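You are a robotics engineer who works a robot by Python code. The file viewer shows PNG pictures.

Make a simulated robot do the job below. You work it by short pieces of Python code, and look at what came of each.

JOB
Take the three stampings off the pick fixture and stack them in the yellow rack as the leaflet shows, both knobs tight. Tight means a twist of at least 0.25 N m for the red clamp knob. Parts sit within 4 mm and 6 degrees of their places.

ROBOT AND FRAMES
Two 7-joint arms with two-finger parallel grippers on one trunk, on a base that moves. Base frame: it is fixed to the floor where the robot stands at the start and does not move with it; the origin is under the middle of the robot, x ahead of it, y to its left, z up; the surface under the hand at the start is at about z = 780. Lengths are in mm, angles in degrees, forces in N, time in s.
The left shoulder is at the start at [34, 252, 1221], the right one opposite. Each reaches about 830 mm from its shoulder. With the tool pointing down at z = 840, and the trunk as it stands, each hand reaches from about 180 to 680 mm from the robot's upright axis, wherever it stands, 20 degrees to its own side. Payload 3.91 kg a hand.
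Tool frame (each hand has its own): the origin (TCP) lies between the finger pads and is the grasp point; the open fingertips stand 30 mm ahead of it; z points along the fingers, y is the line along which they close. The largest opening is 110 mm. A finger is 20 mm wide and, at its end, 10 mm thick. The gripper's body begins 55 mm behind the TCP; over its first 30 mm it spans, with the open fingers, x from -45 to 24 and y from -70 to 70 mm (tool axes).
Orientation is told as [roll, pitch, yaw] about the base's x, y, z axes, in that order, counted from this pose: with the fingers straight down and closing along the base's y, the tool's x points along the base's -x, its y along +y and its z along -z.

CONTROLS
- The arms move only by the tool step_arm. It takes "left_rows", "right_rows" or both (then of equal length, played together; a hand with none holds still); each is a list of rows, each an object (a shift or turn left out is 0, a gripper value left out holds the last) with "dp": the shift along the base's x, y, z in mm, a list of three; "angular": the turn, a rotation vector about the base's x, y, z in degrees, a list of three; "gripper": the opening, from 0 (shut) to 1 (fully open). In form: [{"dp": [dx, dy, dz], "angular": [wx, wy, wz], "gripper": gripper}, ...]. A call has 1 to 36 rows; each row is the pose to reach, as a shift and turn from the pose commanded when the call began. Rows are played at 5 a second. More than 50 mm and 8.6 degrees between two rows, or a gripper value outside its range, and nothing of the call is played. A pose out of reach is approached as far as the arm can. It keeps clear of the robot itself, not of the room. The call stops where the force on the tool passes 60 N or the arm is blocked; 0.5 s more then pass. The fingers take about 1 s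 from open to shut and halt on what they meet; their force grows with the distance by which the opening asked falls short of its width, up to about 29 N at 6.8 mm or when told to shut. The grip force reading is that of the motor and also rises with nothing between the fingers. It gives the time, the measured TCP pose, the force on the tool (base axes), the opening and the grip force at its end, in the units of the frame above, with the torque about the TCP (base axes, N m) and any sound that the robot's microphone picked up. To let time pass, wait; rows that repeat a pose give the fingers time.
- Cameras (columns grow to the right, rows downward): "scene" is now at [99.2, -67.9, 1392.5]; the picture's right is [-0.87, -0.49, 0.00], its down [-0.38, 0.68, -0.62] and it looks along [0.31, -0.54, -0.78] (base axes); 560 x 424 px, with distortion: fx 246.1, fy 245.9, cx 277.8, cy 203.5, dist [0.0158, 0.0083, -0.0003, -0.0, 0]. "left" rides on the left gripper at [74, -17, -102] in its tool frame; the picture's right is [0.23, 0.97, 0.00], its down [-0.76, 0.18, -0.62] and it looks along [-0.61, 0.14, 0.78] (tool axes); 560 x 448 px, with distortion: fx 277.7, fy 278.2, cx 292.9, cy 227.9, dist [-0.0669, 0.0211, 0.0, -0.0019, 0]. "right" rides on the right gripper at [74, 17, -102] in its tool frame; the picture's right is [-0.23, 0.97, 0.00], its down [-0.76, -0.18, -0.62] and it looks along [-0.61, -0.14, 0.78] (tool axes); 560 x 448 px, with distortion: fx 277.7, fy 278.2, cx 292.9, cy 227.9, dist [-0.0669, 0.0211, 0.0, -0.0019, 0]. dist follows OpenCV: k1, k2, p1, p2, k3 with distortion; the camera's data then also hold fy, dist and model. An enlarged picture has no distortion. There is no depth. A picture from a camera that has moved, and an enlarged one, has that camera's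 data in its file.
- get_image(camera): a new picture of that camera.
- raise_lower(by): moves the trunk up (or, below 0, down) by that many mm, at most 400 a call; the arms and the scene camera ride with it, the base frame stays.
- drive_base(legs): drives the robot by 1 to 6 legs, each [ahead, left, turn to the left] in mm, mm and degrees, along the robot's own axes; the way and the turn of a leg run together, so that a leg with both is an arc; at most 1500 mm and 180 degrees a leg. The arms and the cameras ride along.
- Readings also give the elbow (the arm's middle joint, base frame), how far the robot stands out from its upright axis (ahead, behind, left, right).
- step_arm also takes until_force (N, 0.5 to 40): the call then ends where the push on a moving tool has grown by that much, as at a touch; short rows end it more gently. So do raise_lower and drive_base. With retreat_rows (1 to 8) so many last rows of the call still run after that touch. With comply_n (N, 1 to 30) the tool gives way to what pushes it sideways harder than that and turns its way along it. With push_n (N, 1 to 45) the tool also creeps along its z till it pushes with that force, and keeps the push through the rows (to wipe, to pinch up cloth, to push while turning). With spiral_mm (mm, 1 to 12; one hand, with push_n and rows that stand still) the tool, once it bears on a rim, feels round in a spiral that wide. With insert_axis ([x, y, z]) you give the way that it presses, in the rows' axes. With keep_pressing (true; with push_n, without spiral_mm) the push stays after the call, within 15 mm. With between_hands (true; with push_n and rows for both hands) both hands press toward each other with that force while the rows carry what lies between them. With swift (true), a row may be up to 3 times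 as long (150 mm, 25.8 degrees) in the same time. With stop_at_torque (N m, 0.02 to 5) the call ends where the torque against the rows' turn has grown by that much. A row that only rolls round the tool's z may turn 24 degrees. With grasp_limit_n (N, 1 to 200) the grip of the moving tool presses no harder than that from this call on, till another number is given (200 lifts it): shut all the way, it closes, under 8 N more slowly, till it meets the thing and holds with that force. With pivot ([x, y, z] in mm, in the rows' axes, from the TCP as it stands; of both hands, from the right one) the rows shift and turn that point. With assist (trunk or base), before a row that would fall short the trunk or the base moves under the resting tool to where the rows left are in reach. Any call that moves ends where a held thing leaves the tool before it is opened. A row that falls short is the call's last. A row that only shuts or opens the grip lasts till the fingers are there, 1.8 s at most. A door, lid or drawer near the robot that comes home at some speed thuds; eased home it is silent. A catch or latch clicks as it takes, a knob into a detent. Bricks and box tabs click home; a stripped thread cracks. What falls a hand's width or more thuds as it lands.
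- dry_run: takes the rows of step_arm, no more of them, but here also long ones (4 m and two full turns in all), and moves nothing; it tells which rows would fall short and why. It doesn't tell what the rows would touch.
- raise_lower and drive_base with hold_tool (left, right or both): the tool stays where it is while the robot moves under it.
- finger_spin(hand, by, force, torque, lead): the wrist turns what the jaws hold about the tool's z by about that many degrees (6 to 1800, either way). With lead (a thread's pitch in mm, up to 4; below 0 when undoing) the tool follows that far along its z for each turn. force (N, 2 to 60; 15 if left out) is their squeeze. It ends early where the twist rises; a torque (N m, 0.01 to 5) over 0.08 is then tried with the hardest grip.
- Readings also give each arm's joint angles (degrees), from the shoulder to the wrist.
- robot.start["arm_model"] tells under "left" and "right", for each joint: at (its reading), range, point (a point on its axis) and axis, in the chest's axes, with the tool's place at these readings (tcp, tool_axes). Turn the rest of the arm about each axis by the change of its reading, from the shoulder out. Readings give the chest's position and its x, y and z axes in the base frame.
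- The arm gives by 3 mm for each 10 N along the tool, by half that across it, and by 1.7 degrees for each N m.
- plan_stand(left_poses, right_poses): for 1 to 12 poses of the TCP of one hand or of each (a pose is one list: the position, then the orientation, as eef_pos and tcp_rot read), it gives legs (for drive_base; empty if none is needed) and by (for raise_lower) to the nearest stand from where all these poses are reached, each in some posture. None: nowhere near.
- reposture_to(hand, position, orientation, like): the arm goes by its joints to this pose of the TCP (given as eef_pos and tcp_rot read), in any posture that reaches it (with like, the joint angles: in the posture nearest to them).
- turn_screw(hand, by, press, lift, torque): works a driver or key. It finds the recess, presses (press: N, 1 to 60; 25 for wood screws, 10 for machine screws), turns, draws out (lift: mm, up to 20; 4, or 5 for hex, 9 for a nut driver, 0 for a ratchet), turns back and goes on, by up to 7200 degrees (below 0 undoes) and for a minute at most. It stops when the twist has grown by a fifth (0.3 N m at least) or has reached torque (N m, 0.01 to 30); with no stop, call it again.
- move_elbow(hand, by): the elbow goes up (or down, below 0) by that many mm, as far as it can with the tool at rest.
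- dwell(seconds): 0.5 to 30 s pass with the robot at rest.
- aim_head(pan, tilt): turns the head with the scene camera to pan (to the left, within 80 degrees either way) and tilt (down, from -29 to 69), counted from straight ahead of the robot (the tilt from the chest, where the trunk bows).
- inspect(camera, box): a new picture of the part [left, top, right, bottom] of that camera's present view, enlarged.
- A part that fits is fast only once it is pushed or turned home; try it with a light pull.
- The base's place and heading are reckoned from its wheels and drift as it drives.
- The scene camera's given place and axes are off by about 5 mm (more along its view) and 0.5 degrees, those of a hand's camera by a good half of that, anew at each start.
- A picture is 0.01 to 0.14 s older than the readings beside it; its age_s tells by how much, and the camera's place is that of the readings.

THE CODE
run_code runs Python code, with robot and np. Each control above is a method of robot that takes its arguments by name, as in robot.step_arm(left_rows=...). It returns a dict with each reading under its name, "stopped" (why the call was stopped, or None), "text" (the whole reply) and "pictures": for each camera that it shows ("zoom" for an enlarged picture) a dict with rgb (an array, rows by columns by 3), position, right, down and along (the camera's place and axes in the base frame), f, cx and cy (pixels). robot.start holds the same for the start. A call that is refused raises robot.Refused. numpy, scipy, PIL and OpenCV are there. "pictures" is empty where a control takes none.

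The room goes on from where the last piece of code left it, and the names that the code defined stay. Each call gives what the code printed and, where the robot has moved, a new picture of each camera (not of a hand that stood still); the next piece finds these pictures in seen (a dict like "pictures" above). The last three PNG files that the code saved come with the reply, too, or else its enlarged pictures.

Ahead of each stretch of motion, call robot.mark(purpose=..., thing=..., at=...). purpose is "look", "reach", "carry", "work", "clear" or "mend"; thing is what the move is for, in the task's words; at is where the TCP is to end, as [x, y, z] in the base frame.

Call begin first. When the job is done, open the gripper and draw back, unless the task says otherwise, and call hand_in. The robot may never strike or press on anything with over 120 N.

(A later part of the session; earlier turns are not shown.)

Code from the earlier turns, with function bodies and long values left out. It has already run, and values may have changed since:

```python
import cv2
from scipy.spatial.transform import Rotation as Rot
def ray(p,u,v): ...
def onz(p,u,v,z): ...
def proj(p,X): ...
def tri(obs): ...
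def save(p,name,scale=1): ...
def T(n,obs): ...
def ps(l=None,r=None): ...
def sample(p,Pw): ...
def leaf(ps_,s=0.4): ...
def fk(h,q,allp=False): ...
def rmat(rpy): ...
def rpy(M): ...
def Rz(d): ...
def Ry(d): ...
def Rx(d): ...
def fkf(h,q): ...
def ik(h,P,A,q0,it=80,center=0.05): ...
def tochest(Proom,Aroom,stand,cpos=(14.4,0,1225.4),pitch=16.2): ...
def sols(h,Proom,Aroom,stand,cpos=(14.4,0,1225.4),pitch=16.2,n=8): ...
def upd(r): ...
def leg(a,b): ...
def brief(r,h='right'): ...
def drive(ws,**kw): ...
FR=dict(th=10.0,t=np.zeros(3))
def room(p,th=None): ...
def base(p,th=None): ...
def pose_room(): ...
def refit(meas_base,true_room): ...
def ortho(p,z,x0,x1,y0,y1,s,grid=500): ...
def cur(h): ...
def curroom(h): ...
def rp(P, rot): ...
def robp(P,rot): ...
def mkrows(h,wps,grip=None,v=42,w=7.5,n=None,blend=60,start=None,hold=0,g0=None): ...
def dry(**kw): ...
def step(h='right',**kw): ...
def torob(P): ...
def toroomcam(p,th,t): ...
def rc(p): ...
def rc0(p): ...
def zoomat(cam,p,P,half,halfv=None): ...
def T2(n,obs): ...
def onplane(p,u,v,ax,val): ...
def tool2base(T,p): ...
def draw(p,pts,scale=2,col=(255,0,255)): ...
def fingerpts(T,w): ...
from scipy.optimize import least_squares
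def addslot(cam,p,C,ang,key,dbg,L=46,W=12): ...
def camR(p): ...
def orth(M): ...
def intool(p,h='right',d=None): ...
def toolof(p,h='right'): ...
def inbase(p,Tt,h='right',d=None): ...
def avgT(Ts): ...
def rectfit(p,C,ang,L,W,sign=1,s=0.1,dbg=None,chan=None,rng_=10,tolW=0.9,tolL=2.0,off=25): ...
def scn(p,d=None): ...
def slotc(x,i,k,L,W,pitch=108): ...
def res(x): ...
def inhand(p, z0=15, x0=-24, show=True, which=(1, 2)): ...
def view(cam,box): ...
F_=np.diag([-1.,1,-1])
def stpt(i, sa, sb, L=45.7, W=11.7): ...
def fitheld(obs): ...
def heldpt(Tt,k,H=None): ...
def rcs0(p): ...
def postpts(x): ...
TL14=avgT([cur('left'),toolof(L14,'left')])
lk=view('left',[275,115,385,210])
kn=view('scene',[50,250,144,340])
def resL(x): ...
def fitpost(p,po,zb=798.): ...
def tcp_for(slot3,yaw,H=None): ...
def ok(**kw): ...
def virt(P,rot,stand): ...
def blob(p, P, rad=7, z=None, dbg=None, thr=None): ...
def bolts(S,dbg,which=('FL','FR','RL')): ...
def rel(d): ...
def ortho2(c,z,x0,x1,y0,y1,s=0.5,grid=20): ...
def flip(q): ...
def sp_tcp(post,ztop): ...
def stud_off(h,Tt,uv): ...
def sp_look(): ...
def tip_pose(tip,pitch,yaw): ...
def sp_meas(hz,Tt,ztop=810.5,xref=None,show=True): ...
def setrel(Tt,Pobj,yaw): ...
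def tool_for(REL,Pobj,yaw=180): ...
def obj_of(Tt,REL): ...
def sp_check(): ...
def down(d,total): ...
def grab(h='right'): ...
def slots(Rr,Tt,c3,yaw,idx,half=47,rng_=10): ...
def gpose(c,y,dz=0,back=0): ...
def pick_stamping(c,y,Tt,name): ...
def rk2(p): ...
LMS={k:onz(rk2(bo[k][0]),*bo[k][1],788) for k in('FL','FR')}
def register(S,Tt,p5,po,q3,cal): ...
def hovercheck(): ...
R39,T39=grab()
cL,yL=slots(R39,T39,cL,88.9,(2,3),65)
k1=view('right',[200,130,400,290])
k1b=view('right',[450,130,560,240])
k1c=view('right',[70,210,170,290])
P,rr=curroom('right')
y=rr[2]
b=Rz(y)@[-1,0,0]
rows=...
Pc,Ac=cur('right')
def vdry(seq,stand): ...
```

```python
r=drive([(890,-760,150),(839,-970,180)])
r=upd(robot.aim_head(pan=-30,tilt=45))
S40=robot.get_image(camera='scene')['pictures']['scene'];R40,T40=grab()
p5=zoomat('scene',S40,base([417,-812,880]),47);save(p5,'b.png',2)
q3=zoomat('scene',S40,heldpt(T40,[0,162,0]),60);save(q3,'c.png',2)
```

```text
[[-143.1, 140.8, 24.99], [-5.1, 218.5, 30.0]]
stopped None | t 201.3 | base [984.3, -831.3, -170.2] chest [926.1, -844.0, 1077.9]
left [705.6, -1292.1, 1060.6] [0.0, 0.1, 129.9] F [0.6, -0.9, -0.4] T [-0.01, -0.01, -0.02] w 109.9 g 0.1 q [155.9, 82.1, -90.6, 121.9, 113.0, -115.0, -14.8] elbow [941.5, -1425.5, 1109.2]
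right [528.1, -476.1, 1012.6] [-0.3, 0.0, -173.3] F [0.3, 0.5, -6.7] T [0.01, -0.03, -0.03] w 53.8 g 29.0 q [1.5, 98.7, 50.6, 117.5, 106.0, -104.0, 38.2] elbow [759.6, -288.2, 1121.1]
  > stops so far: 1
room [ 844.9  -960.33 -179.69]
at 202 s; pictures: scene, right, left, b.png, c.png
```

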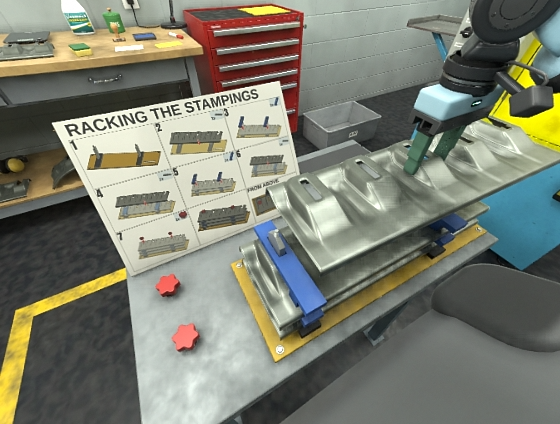

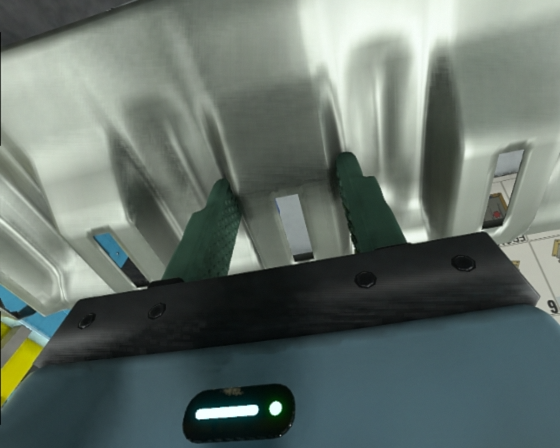

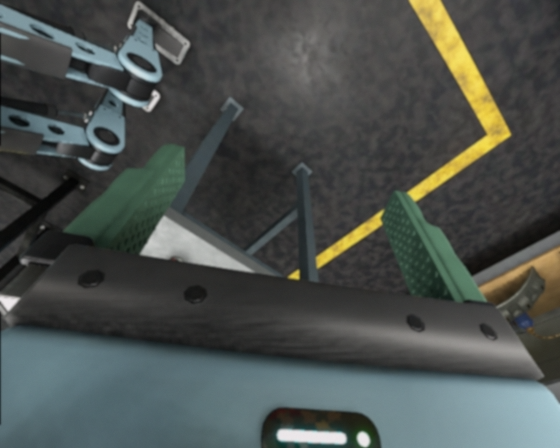

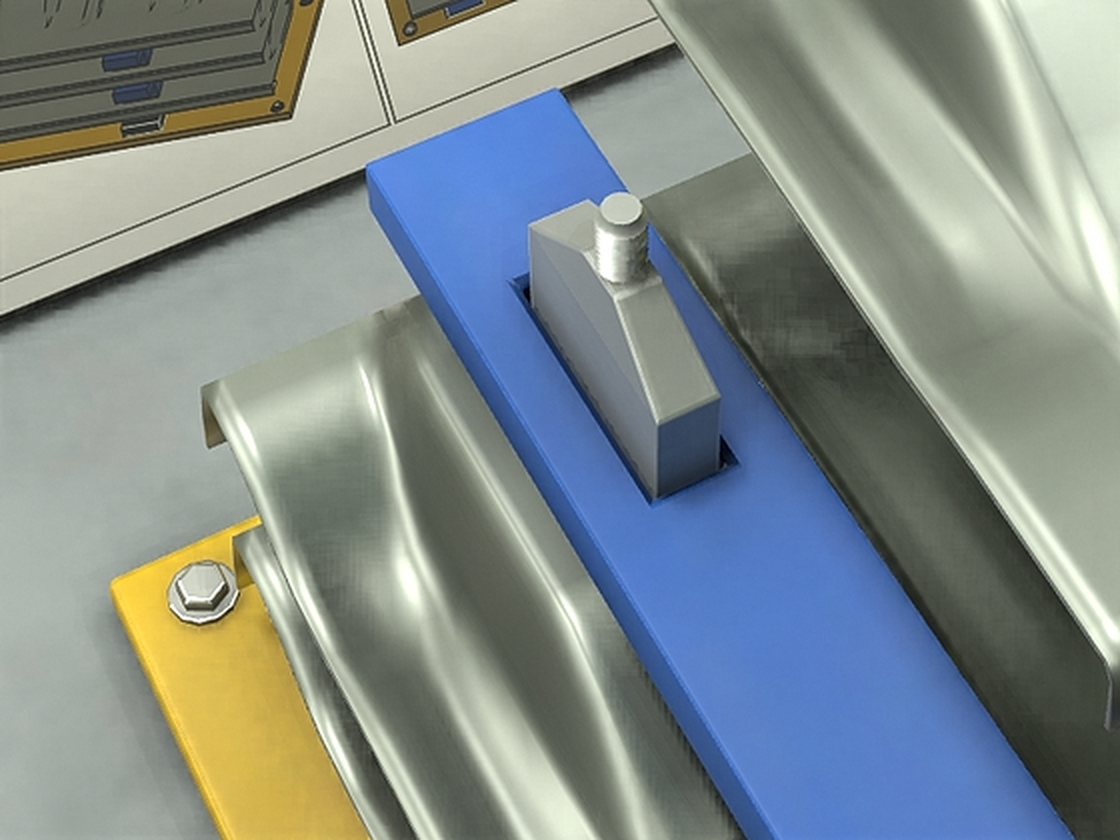

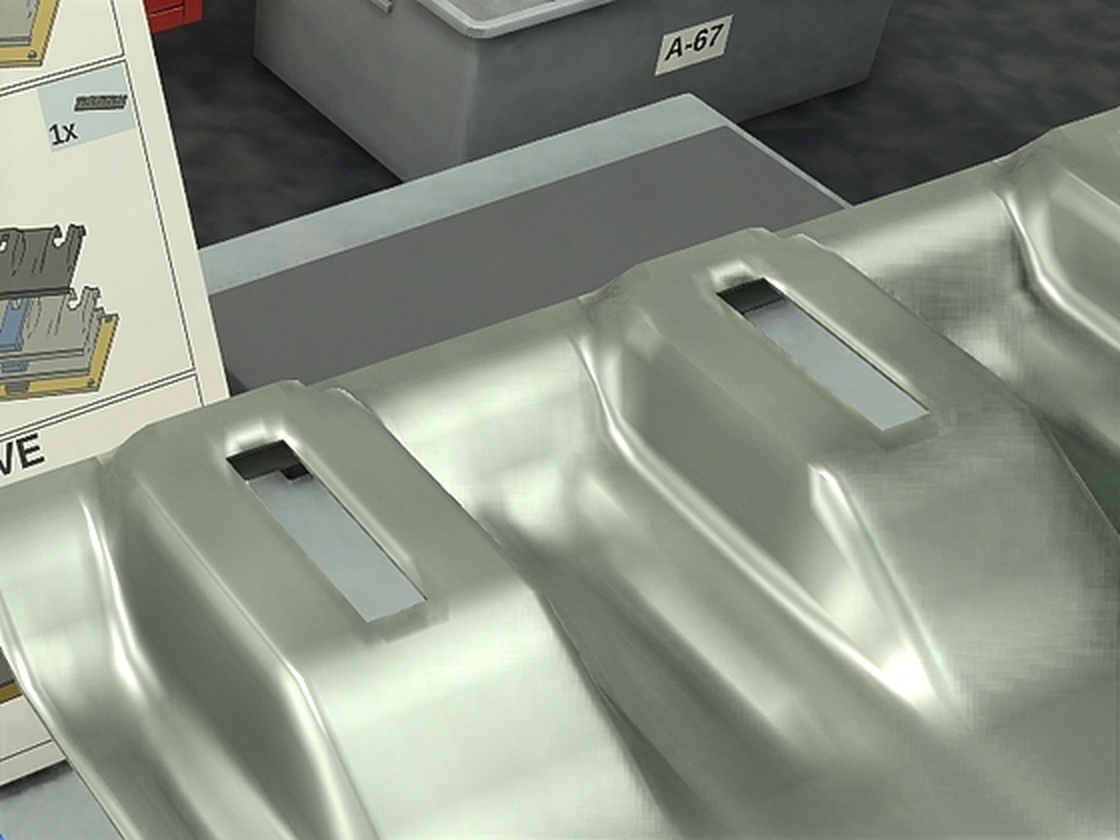

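```python
PLs,bias,yw=register(S40,T40,p5,dict(stud=(621,209),sFL=(658,425),sFR=(719,397),sRL=(529,224),sRR=(588,200)),q3,
  [((226,459),(1,1,1)),((285,439),(1,1,-1)),((428,600),(1,-1,-1)),((367,623),(1,-1,1)),((715,295),(2,1,1)),((764,278),(2,1,-1)),((930,411),(2,-1,-1)),((880,431),(2,-1,1))])
PLs_base=base(PLs)
if abs(yw)<1.5 and np.abs(bias).max()<4:
    PL=PLs-bias;refit([base(PL),base(PL+Rz(yw)@[0,324,0])],[[417,-812],[417,-488]])
    rows=mkrows('right',[tcp_for([417,-596,978],180),tcp_for([417,-596,940],180)],start=T40,v=24,blend=12)
    ok(right_rows=rows)
    robot.mark(purpose='carry',thing='third stamping',at=list(tcp_for([417,-596,914],180)[0]))
    r=step(right_rows=rows)
    S41,T41,q4=hovercheck()
```

```text
{'FL': array([ 545.61, -875.1 ,  788.  ]), 'FR': array([ 543.32, -340.13,  788.  ])} yaw 0.48
post [[413.7, -803.0], [413.7, -803.6], [413.9, -803.8], [413.2, -802.3], [413.6, -802.4]]
bias [[0.9, 1.6], [1.0, 1.9], [1.1, 1.5], [1.1, 1.4], [1.4, 0.7], [1.3, 0.9], [0.9, 0.8], [1.2, 0.6]]
th 9.97 [22.47 17.84  0.  ] res [array([0., 0.]), array([0., 0.])]
stopped None | t 204.2 | base [984.3, -831.7, -170.2] chest [926.5, -846.1, 1078.1]
right [517.8, -532.5, 954.4] [0.2, 0.6, -170.0] F [-0.2, 0.4, -6.9] T [0.04, 0.0, 0.02] w 53.8 g 29.3 q [-6.5, 106.6, 46.1, 121.5, 104.8, -89.0, 42.3] elbow [725.9, -306.5, 1145.5]
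  > right joints allow a turn about the tool's z of: [130.0, -210.0]
  > stops so far: 1
[array([ 416.33, -811.52,  939.53]), array([ 417.19, -487.52,  940.03])] [   0.16    0.56 -179.9 ] post by scene [ 418.04 -810.4    -0.  ]
at 204 s; pictures: scene, right, a.png, b.png
```

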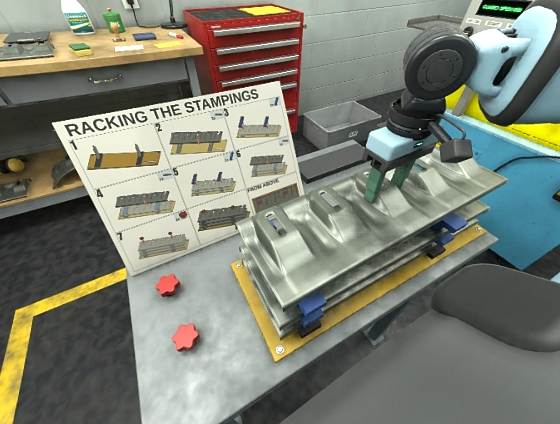

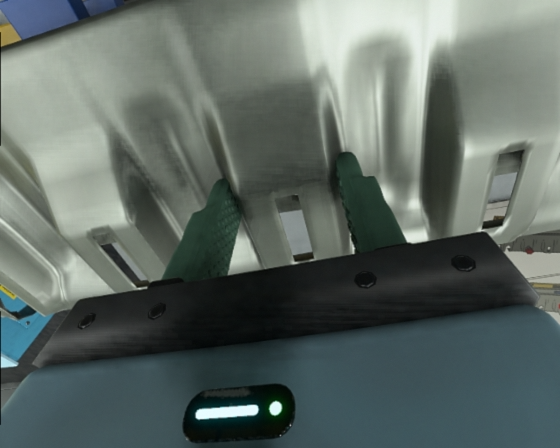

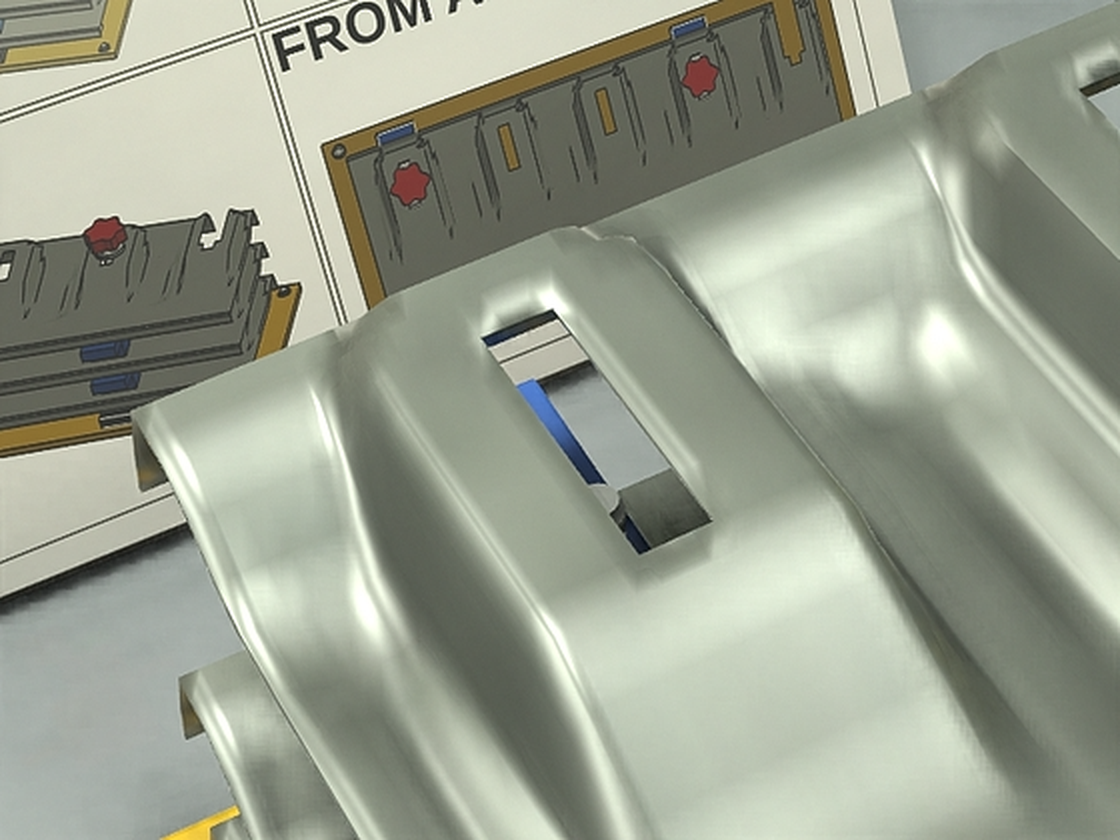

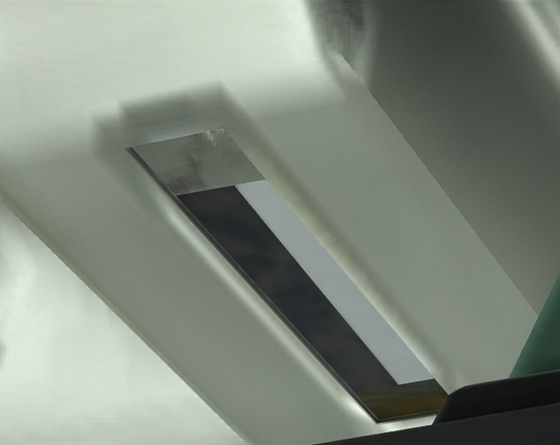

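```python
dbg=[];m={}
for k,uv in dict(FL=(279.5,349.5),FR=(477,229)).items():
    P=onz(scn(S41),*uv,788);z=zoomat('scene',S41,P,47);m[k]=room(blob(scn(z),P,dbg=dbg))
save(np.hstack(dbg),'a.png')
a_=lambda d:np.degrees(np.arctan2(-(d['FR']-d['FL'])[0],(d['FR']-d['FL'])[1]))
yw=a_(m)-a_(LMS);print(m,np.linalg.norm(m['FR']-m['FL']),yw)
c=rc(scn(q4));zs_=room(heldpt(T41,[0,216,0]))[2]
s1=np.mean([onz(c,u/2,v/2,zs_) for u,v in[(480,339),(554,309),(713,520),(640,555)]],0);stud=onz(c,599/2,499/2,925);print(s1,stud)
```

```text
{'FL': array([ 537.7 , -872.97,  788.  ]), 'FR': array([ 551.69, -348.56,  788.  ])} 524.5980547012612 -1.288166666915617
[ 416.42 -809.98  939.53] [ 417.92 -810.12  925.  ]
at 204 s; pictures: a.png
```

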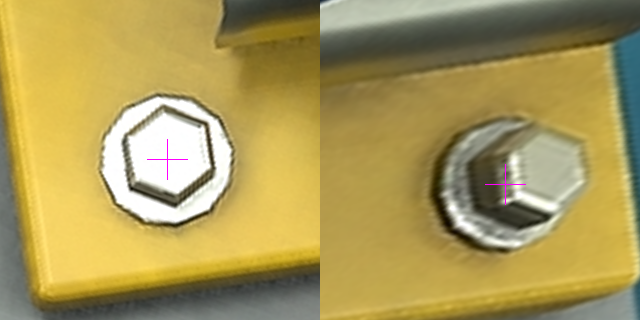

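```python
off=(room(PLs_base)-s1)[:2]+[0.4,0.2];print(off)
s1b=heldpt(T41,[0,216,0])+np.array(rel([off[0],off[1],0]))
refit([base([417,-812,0]),base(np.array([417,-812,0])+Rz(yw)@[0,324,0])],[[417,-812],[417,-488]])
s1r=room(s1b);print(s1r)
Pt,At=tcp_for([s1r[0],s1r[1]+216,s1r[2]],180)
dp=Pt-T41[0];an=Rot.from_matrix(At@T41[1].T).as_rotvec(degrees=True);print(dp,an)
rows=[dict(dp=list(dp*f+[0,0,-z]),angular=list(an*f)) for f,z in[(0.5,0.5),(1,2),(1,5),(1,9),(1,13),(1,17),(1,20),(1,23),(1,25),(1,27),(1,29),(1,31)]]
ok(right_rows=rows);r=step(right_rows=rows,until_force=6);print(room(heldpt(cur('right'),[0,0,0])))
S42=robot.get_image(camera='scene')['pictures']['scene']
q4=zoomat('scene',S42,base([417,-812,915]),47);q5=view('right',[50,190,190,300])
save(q4,'a.png',2);save(q5,'b.png',2)
```

```text
[ 2.02 -0.22]
th 8.68 [3.91 8.76 0.  ] res [array([0., 0.]), array([0., 0.])]
[ 418.35 -811.71  939.53]
[ 6.43  0.41 -0.48] [-0.14  0.33 -1.14]
stopped stopped in row 11 (right hand): the force on the tool changed by as much as was asked; the commanded pose now lies on the row's line, as far along as the tool got | t 206.9 | base [984.3, -831.7, -170.2] chest [926.6, -846.2, 1078.0]
right [522.7, -532.3, 928.6] [0.1, 0.1, -170.8] F [-0.4, 0.1, -5.1] T [0.06, 0.05, -0.01] w 53.8 g 29.0 q [-7.8, 104.9, 43.8, 124.2, 101.2, -86.0, 44.4] elbow [730.5, -301.5, 1136.9]
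  > right joints allow a turn about the tool's z of: [130.0, -210.0]
  > stops so far: 1
  > stopped in row 11 (right hand): the force on the tool changed by as much as was asked; the commanded pose now lies on the row's line, as far along as the tool got
[ 417.23 -596.71  913.04]
at 207 s; pictures: scene, right, a.png, b.png
```

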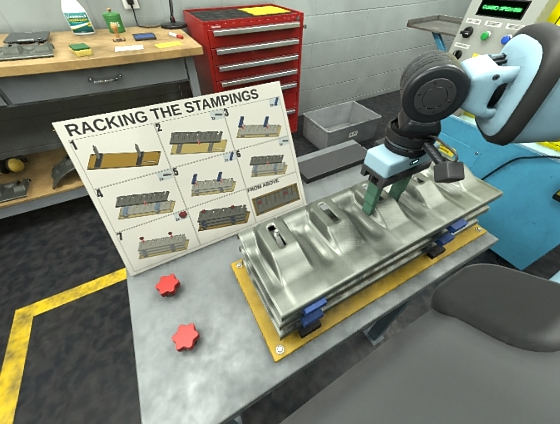

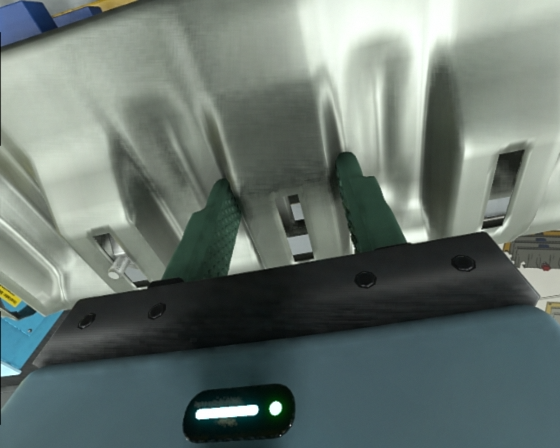

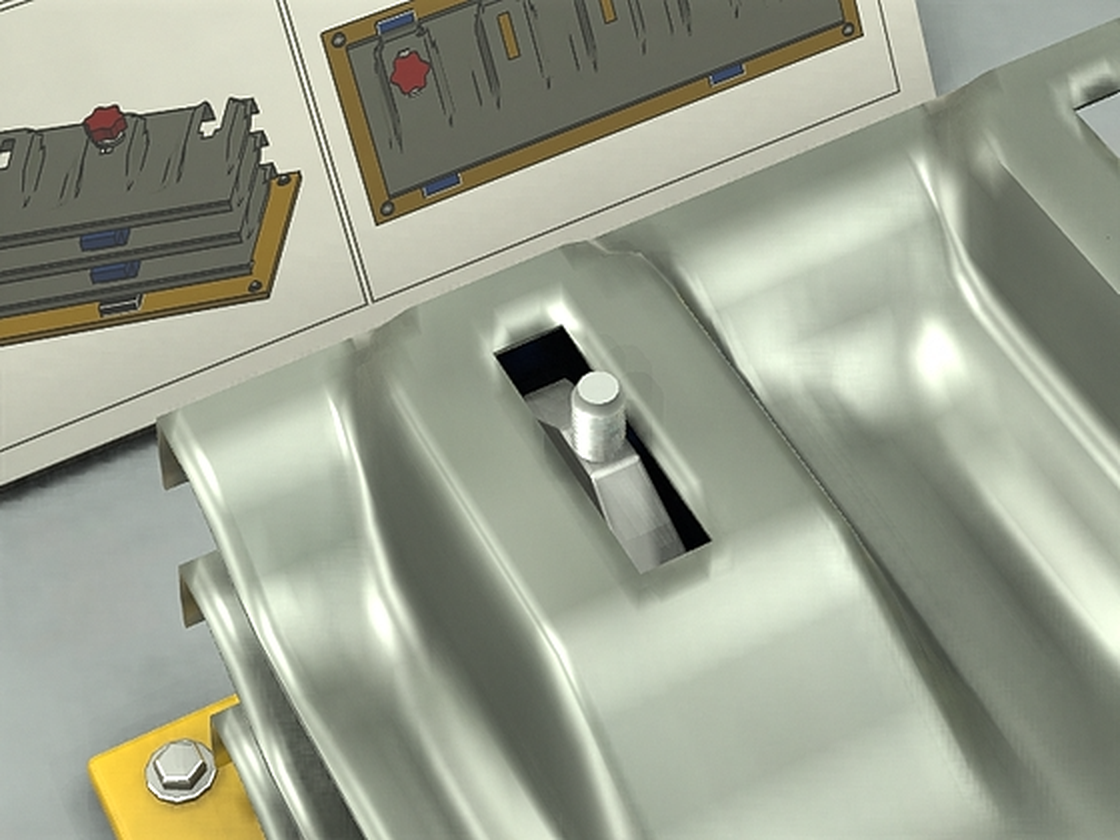

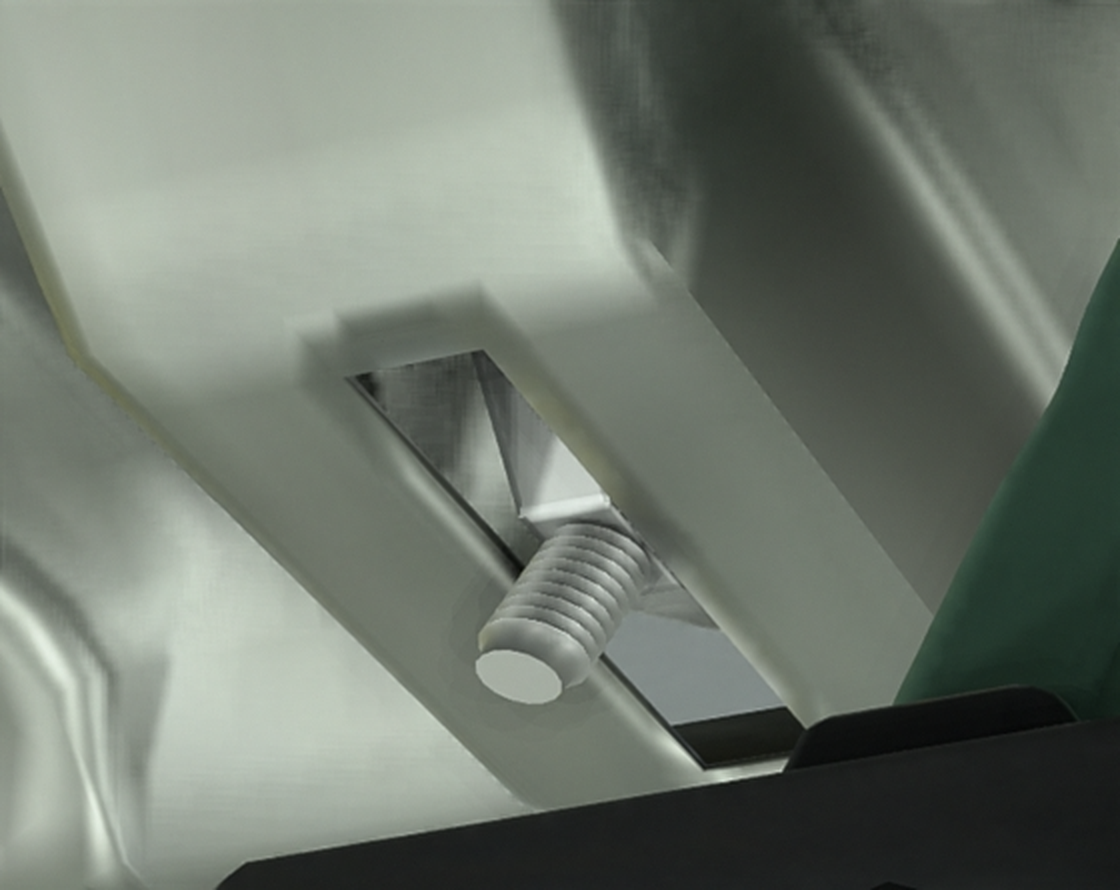

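```python
R42,T42=grab();c=rc(scn(q4));z1_=room(heldpt(T42,[0,216,0]))[2]
s1=np.mean([onz(c,u/2,v/2,z1_) for u,v in[(493,353),(563,324),(712,540),(641,574)]],0);print('left slot',s1,'stud',onz(c,598/2,388/2,925))
ch=rc(inbase(q5,T42));s4=room(heldpt(T42,[0,-108,0]));print('right slot',s4,[onz(ch,u/2,v/2,s4[2]) for u,v in[(346,377),(484,349),(703,769)]],'stud',onz(ch,518/2,676/2,925),onz(ch,518/2,676/2,926))
for k,uv in dict(k1=(167,283),k2=(185,336)).items(): print(k,room(onz(scn(S42),*uv,803.2)))
```

```text
left slot [ 419.03 -810.7   913.28] stud [ 417.97 -810.36  925.  ]
right slot [ 417.61 -488.63  913.92] [array([ 440.48, -483.05,  913.92]), array([ 440.54, -494.57,  913.92]), array([ 394.82, -483.27,  913.92])] stud [ 418.64 -488.38  925.  ] [ 419.51 -489.58  926.  ]
k1 [  343.04 -1005.41   803.2 ]
k2 [ 451.76 -997.73  803.2 ]
at 207 s; pictures: none, as the robot has not moved
```

```python
robot.mark(purpose='clear',thing='third stamping',at=list(base([445,-640,990])))
r=step(right_rows=[dict(dp=[0,0,-0.6],gripper=70/110)]*2)
P,rr=curroom('right')
rows=mkrows('right',[rp([P[0],P[1],980],[0,0,180]),rp([452,-720,990],[0,0,180])],v=40,blend=25)
for k,row in enumerate(rows): row['gripper']=70/110 if k<3 else 60/110
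ok(right_rows=rows);r=step(right_rows=rows)
robot.mark(purpose='reach',thing='first red clamp knob',at=list(base([452,-998,821])))
r=drive([(850,-1150,182)])
r=upd(robot.aim_head(pan=-48,tilt=42))
```

```text
stopped None | t 207.8 | base [984.3, -831.7, -170.2] chest [926.9, -846.4, 1078.1]
right [523.4, -531.4, 929.0] [0.1, 0.1, -170.8] F [0.0, 0.2, -0.1] T [-0.04, -0.01, -0.02] w 69.9 g 0.0 q [-7.8, 104.7, 43.6, 124.1, 101.0, -86.0, 44.2] elbow [729.7, -301.5, 1134.0]
  > right joints allow a turn about the tool's z of: [130.0, -210.0]
  > stops so far: 1
stopped None | t 209.5 | base [984.3, -831.7, -170.2] chest [926.4, -845.9, 1079.1]
right [554.0, -650.6, 990.3] [0.2, 0.0, -171.5] F [0.1, -0.6, 0.5] T [-0.02, 0.0, -0.01] w 59.7 g 0.1 q [-6.9, 125.4, 52.7, 127.9, 116.2, -79.7, 62.6] elbow [676.4, -370.3, 1220.7]
  > right joints allow a turn about the tool's z of: [120.0, -240.0]
  > stops so far: 1
[[6.5, 187.9, 0.88]]
stopped None | t 212.1 | base [1012.7, -1017.9, -169.7] chest [953.9, -1029.7, 1079.4]
left [737.8, -1481.0, 1059.9] [0.0, 0.2, 130.6] F [0.0, -0.8, -0.9] T [0.0, 0.0, 0.01] w 109.9 g 0.1 q [155.8, 82.1, -90.7, 122.0, 112.8, -114.9, -14.9] elbow [981.0, -1615.2, 1110.0]
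right [580.4, -840.4, 991.0] [0.2, 0.0, -170.8] F [-0.4, -0.1, 0.0] T [0.0, 0.0, 0.03] w 59.7 g 0.1 q [-6.9, 125.3, 52.7, 127.8, 116.2, -79.6, 62.4] elbow [701.8, -555.9, 1225.3]
  > stops so far: 1
room [  851.35 -1150.35  -178.38]
at 213 s; pictures: scene, right, left
```

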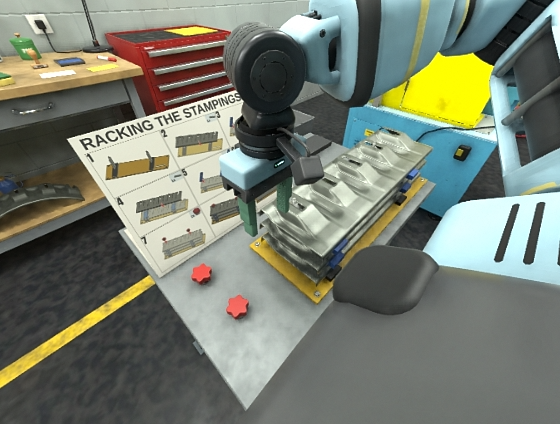

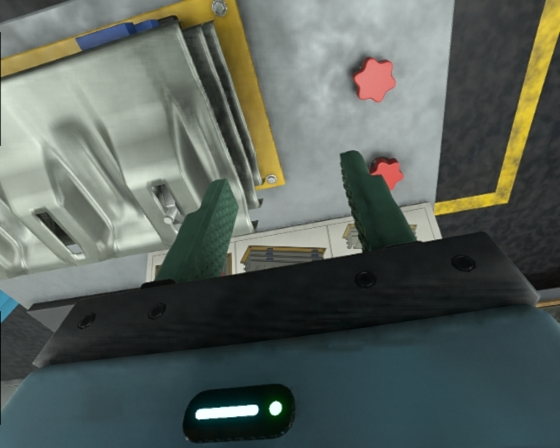

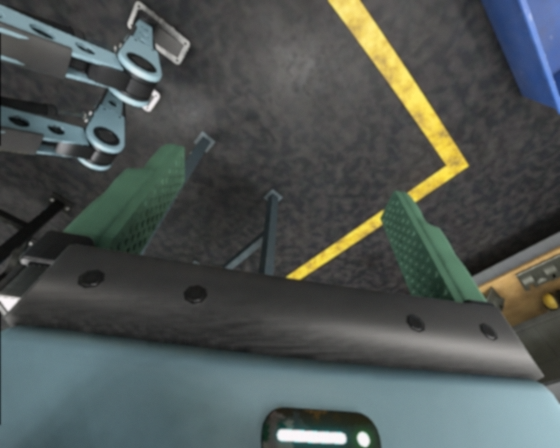

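```python
R43,T43=grab();S43=seen['scene']
def star(a,Rm,A1,A2=0): return Rm+A1*np.cos(6*a)+A2*np.cos(12*a)
def knobfit(p,guess,z=803.2,show=None,fix=None,th_=11):
    # p: camera in room frame; fits centre, lobe angle and outline to the red silhouette
    f=p['rgb'].astype(float);red=cv2.GaussianBlur(f[...,0]-(f[...,1]+f[...,2])/2,(0,0),1.0)
    u0,v0=proj(p,[guess[0],guess[1],z])[0]
    m=(red>0.3*np.percentile(red[red>25],60)).astype(np.uint8);m=cv2.morphologyEx(m,cv2.MORPH_OPEN,np.ones((3,3)))
    cs,_=cv2.findContours(m,cv2.RETR_EXTERNAL,cv2.CHAIN_APPROX_NONE);cs=[c[:,0].astype(float) for c in cs if len(c)>150]
    c=min(cs,key=lambda c:np.linalg.norm(c.mean(0)-[u0,v0]))[::3]
    rays=np.array([ray(p,u,v)[1] for u,v in c]);o=p['position']
    def rs(x):
        e=[]
        for zz in np.linspace(z,z-th_,5):
            P=o+rays*((zz-o[2])/rays[:,2])[:,None];d=P[:,:2]-x[:2];a=np.arctan2(d[:,1],d[:,0])-np.radians(x[2])
            e.append(np.hypot(*d.T)-star(a,*x[3:6]))
        return np.min(e,0)
    P=o+rays*((z-4-o[2])/rays[:,2])[:,None]
    best=min((least_squares(rs,[*P[:,:2].mean(0),a0,17.5,2.3,0],loss='soft_l1',f_scale=0.3) for a0 in(0,20,40)),key=lambda s:s.cost);x=best.x
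    if x[4]<0:x[4]*=-1;x[2]+=30
    x[2]%=60;print('knob',x,'rms %.2f'%np.sqrt(np.mean(best.fun**2)))
    if show:
        a=np.radians(np.arange(0,360,6.));rr=star(a,*x[3:6]);im=p['rgb'].copy()
        for u,v in proj(p,np.c_[x[0]+rr*np.cos(a+np.radians(x[2])),x[1]+rr*np.sin(a+np.radians(x[2])),np.full(len(a),z)]): cv2.circle(im,(int(round(u)),int(round(v))),1,(0,255,255),-1)
        save(im,show)
    return x
kz=view('right',[328,42,422,117]);xk=knobfit(rc(inbase(kz,T43)),(452,-998),show='a.png')
sk=view('scene',[180,255,274,330]);knobfit(rc(scn(sk)),(452,-998));knobfit(rc(scn(sk)),(343,-1005),show='b.png')
st=view('right',[120,170,214,245]);save(st,'c.png',2)
```

```text
knob [ 453.1  -995.27    9.78   18.16    2.34    0.04] rms 0.62
knob [ 452.02 -996.03    9.67   18.07    2.35    0.09] rms 0.86
knob [  344.94 -1003.66    16.92    18.41     2.36     0.02] rms 0.25
at 213 s; pictures: a.png, b.png, c.png
```

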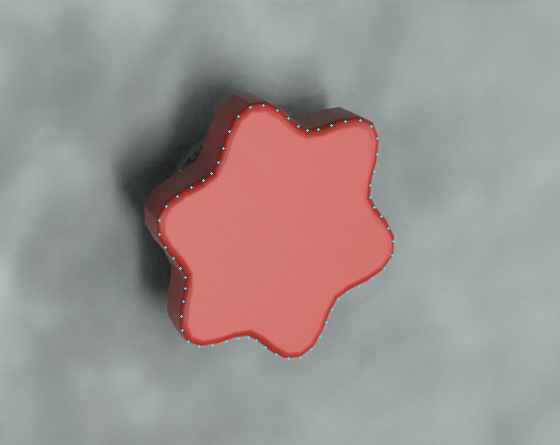

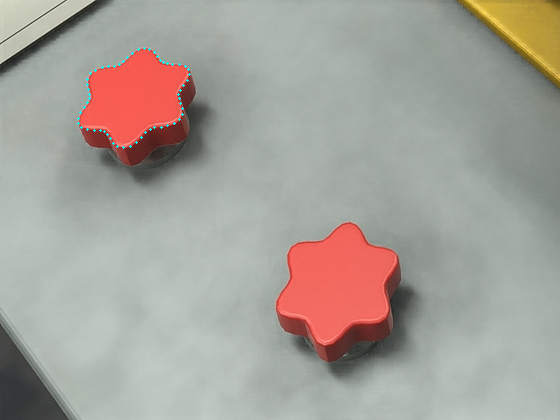

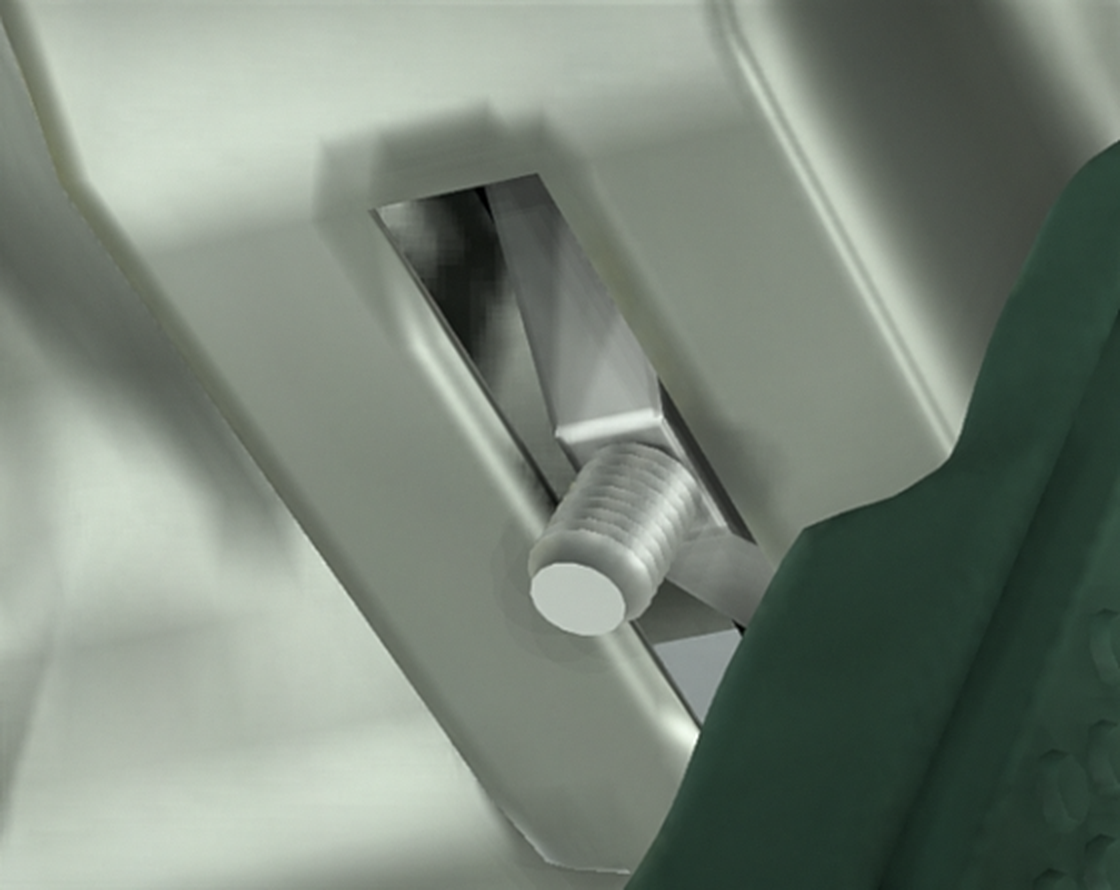

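```python
print('left stud',onz(rc(inbase(st,T43)),578/2,599/2,925))
rows=mkrows('right',[rp([453,-985,945],[0,0,187]),rp([453,-995.5,858],[0,0,189.7])],start=T43,v=36,blend=40,grip=58/110)
ok(right_rows=rows);r=step(right_rows=rows)
R44,T44=grab();kz=zoomat('right',R44,base([453,-995.5,800]),65);xk=knobfit(rc(inbase(kz,T44)),(453,-995),show='a.png');print(room(T44[0]))
```

```text
left stud [ 419.18 -807.88  925.  ]
stopped None | t 215.2 | base [1012.8, -1018.1, -169.7] chest [953.1, -1031.7, 1078.1]
right [597.3, -924.3, 856.6] [-0.2, -0.2, -161.9] F [0.2, 0.0, -0.7] T [-0.03, 0.01, 0.0] w 57.6 g 0.1 q [-33.6, 140.0, 58.4, 129.9, 95.0, -66.8, 76.0] elbow [605.7, -638.8, 1163.6]
  > right joints allow a turn about the tool's z of: [90.0, -240.0]
  > stops so far: 1
knob [ 453.57 -995.63    9.72   18.25    2.38    0.04] rms 0.11
[ 454.74 -995.45  856.84]
at 215 s; pictures: scene, right, a.png
```

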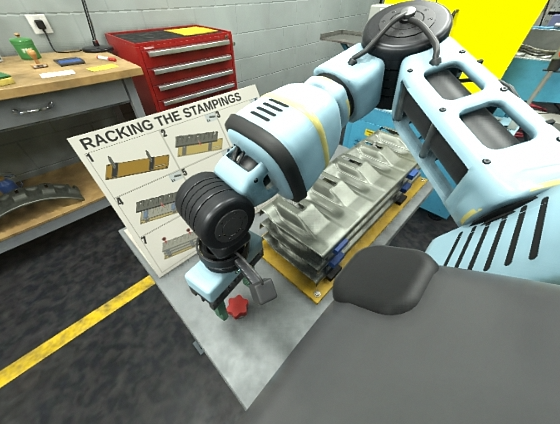

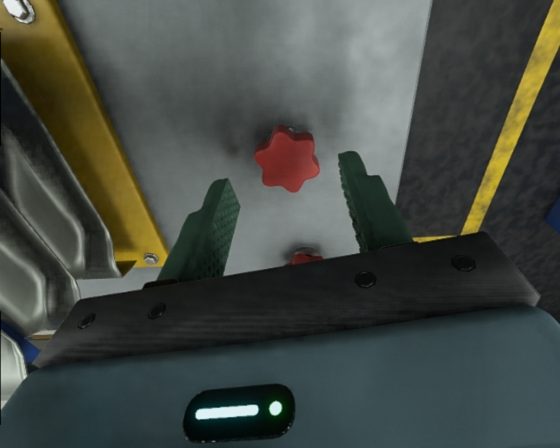

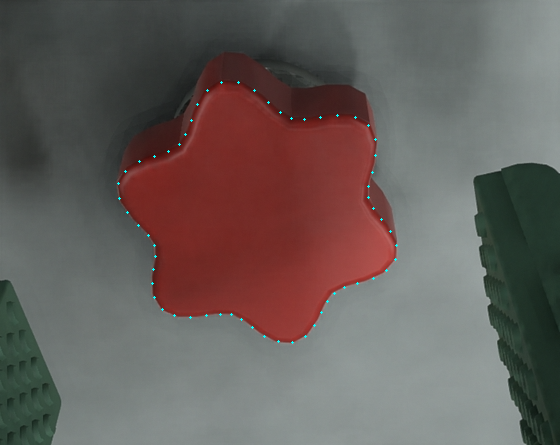

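```python
rows=mkrows('right',[rp([xk[0],xk[1],820.5],[0,0,189.7])],start=T44,v=14)
ok(right_rows=rows);r=step(right_rows=rows)
r=step(right_rows=[dict(gripper=0)])
def knob_inhand(Tt,ztop):
    kz=view('right',[225,140,365,255]);x=knobfit(flip(intool(kz)),(0,0),z=ztop,show='a.png');return x
R45,T45=grab();print(room(T45[0]),rpy(Rz(-FR['th'])@T45[1]))
xh=knob_inhand(T45,803.2-T45[0][2])
```

```text
stopped None | t 216.7 | base [1012.8, -1018.1, -169.7] chest [955.0, -1031.1, 1081.6]
right [594.4, -925.5, 821.9] [0.3, 0.1, -161.5] F [0.4, 0.0, 0.0] T [0.01, 0.02, 0.01] w 57.6 g 0.0 q [-39.1, 141.0, 56.5, 128.2, 89.1, -64.2, 76.8] elbow [598.2, -645.8, 1142.3]
  > right joints allow a turn about the tool's z of: [90.0, -240.0]
  > stops so far: 1
stopped None | t 217.2 | base [1012.8, -1018.1, -169.7] chest [955.0, -1031.2, 1081.6]
right [594.3, -925.5, 821.7] [0.3, 0.1, -161.4] F [0.7, 0.1, 0.3] T [0.0, 0.02, 0.0] w 39.6 g 29.1 q [-39.2, 140.9, 56.5, 128.2, 89.1, -64.2, 76.8] elbow [596.2, -649.1, 1143.0]
  > right joints allow a turn about the tool's z of: [90.0, -240.0]
  > stops so far: 1
[ 452.   -995.54  821.96] [   0.26    0.06 -170.05]
knob [-0.81 -0.53 59.96 18.43  2.33  0.05] rms 0.78
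at 217 s; pictures: scene, right, a.png
```

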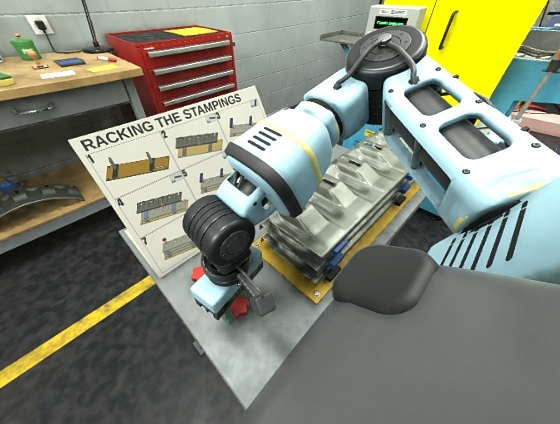

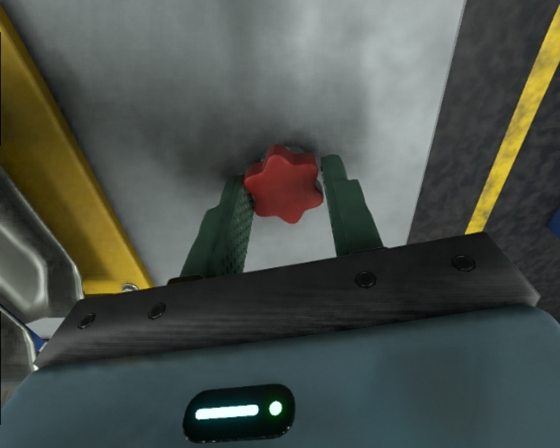

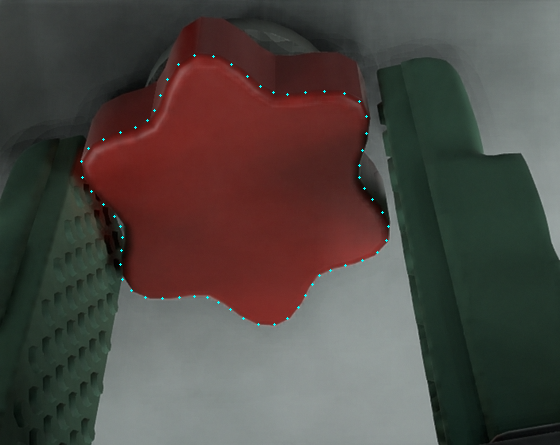

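```python
KX=np.array([-0.8,0.0]);KB=42.3
YW=315
rows=mkrows('right',[rp([452,-990,985],[0,0,205]),rp([445,-760,1000],[0,0,260]),rp([419.2+17,-484-17,990],[0,0,YW])],start=T45,v=42,w=8.0,blend=60)
print(len(rows));ok(right_rows=rows)
robot.mark(purpose='carry',thing='first red clamp knob',at=list(base([419,-484,967])))
r=step(right_rows=rows)
R46,T46=grab();sz=zoomat('right',R46,base([419,-484,920]),55);save(sz,'a.png',2)
S46=robot.get_image(camera='scene')['pictures']['scene'];ss=zoomat('scene',S46,base([425,-490,940]),47);save(ss,'b.png',2)
```

```text
20
stopped None | t 221.7 | base [1012.8, -1018.1, -169.7] chest [954.0, -1030.5, 1079.9]
right [504.3, -440.5, 989.0] [-0.2, 0.0, -36.4] F [0.7, 0.1, 0.1] T [-0.01, 0.0, 0.01] w 39.6 g 29.0 q [-14.3, 91.6, 64.1, 79.3, 88.0, -107.9, -142.8] elbow [795.6, -463.6, 1086.1]
  > right joints allow a turn about the tool's z of: [310.0, -30.0]
  > stops so far: 1
at 222 s; pictures: scene, right, a.png, b.png
```

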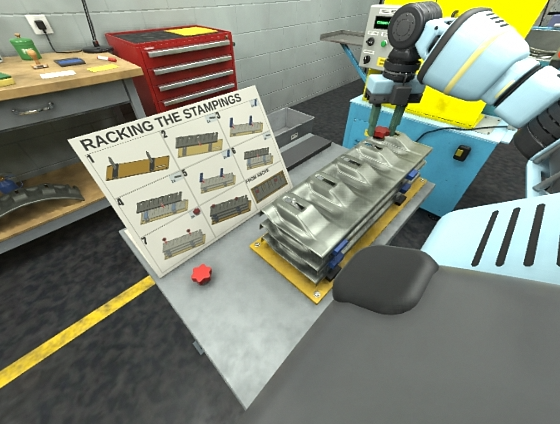

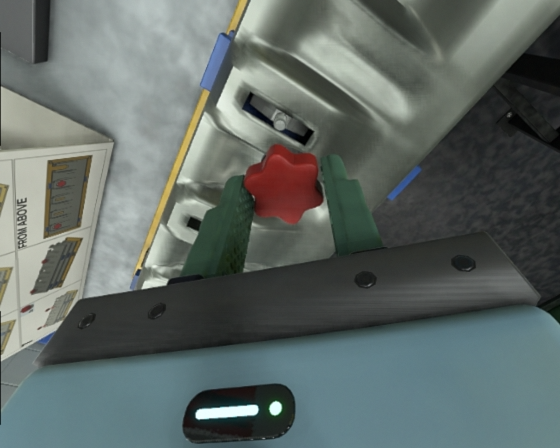

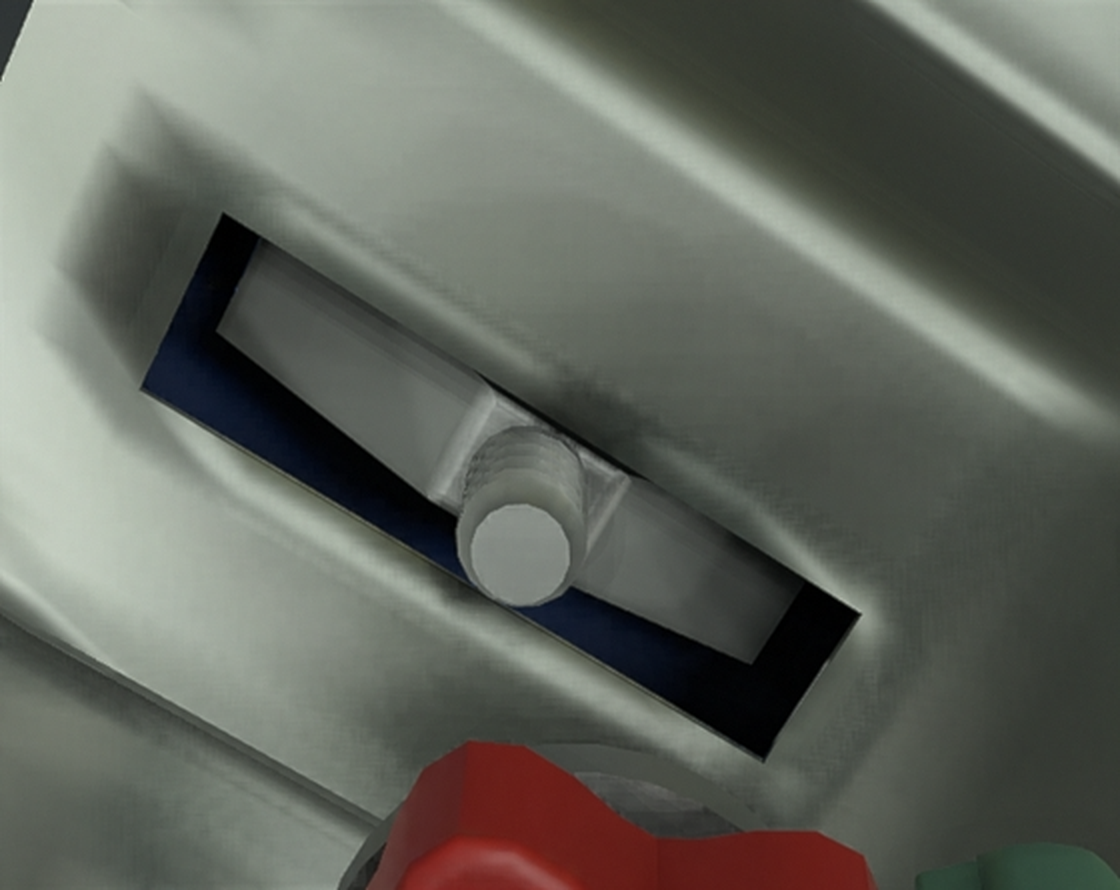

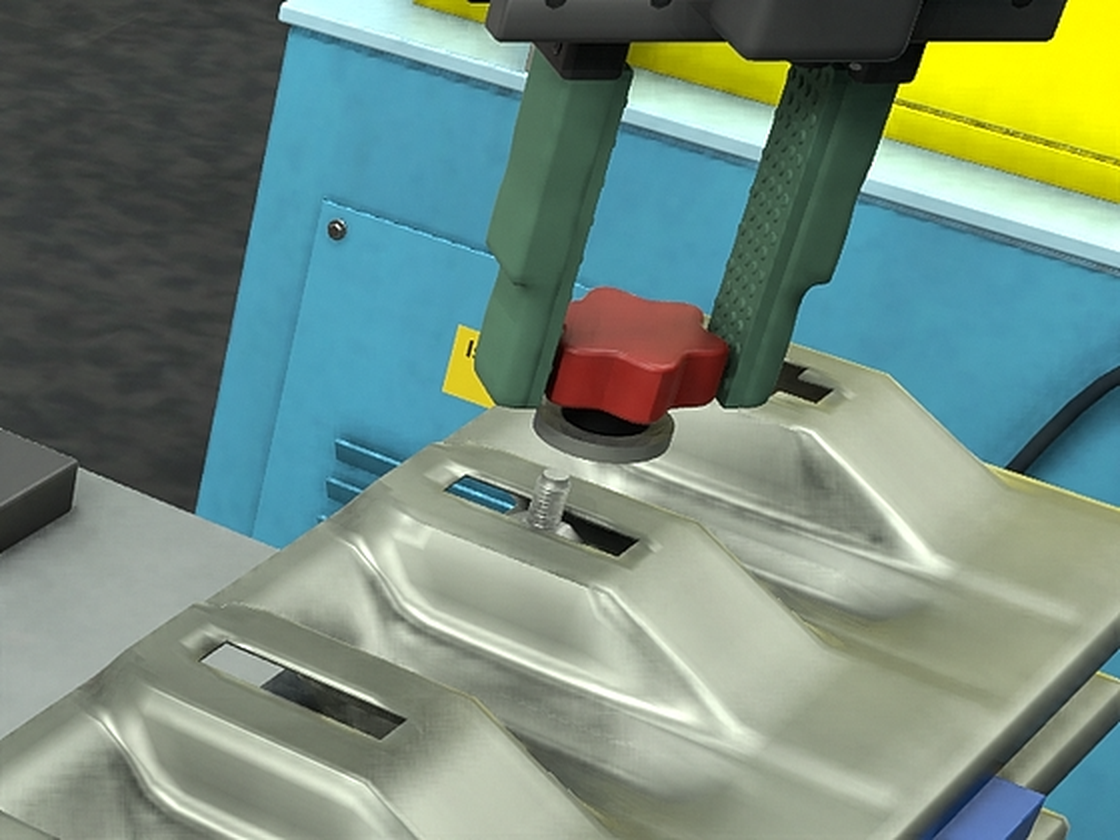

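```python
ch=rc(inbase(sz,T46));cs=rc(scn(ss))
def slotpose(ch,cor,c0):
    f=lambda x:np.concatenate([proj(ch,x[:3]+Rz(x[3])@stpt(3,*k))[0]-np.array(uv)/2 for k,uv in cor])
    o=least_squares(f,[*c0,180]);print('slot',o.x,'rms %.2f'%np.sqrt(np.mean(o.fun**2)));return o.x
xs_=slotpose(ch,[((1,-1),(223,212)),((1,1),(140,389)),((-1,1),(765,763)),((-1,-1),(862,614))],[419,-484,913.5])
stud=onz(ch,520/2,554/2,925);print(stud,'tri',tri([(ch,260,277),(cs,556/2,473/2)]))
kc=room(T46[0]+T46[1]@F_@np.r_[KX,-18.7]);print('knob top by arm',kc,'scene',onz(cs,640/2,327/2,kc[2]),'stud scene',onz(cs,556/2,473/2,925))
def kpose(xy,zbot,yaw): 
    A=Rz(FR['th']+yaw);return base([xy[0],xy[1],zbot])-A@np.r_[KX,-KB],A@F_
rows=mkrows('right',[kpose(stud,938,YW),kpose(stud,928.5,YW)],start=T46,v=12,blend=6)
ok(right_rows=rows);r=step(right_rows=rows)
R47,T47=grab();sz2=zoomat('right',R47,base([419,-484,920]),75);save(sz2,'a.png',2)
ss2=zoomat('scene',S46,base([425,-490,940]),47);save(ss2,'b.png',2)
print('knob bottom by arm',room(T47[0]+T47[1]@F_@np.r_[KX,-KB]),rpy(Rz(-FR['th'])@T47[1]))
```

```text
slot [ 422.01 -489.08  915.79  180.29] rms 0.18
[ 422.85 -488.63  925.  ] tri (array([ 422.31, -487.97,  927.45]), [0.23650187452297566, 0.23650187452303875])
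knob top by arm [ 435.71 -502.22  970.64] scene [ 434.23 -495.49  970.64] stud scene [ 420.31 -483.38  925.  ]
stopped None | t 223.0 | base [1012.8, -1018.1, -169.7] chest [954.1, -1030.4, 1079.9]
right [488.3, -427.7, 970.4] [0.3, 0.4, -36.4] F [-0.9, 0.4, 0.3] T [0.01, 0.0, 0.0] w 39.6 g 28.9 q [-16.8, 93.8, 61.4, 74.7, 88.6, -102.8, -145.6] elbow [787.3, -468.5, 1090.8]
  > right joints allow a turn about the tool's z of: [310.0, -20.0]
  > stops so far: 1
knob bottom by arm [ 421.03 -486.87  928.76] [  0.29   0.36 -45.08]
at 223 s; pictures: scene, right, a.png, b.png
```

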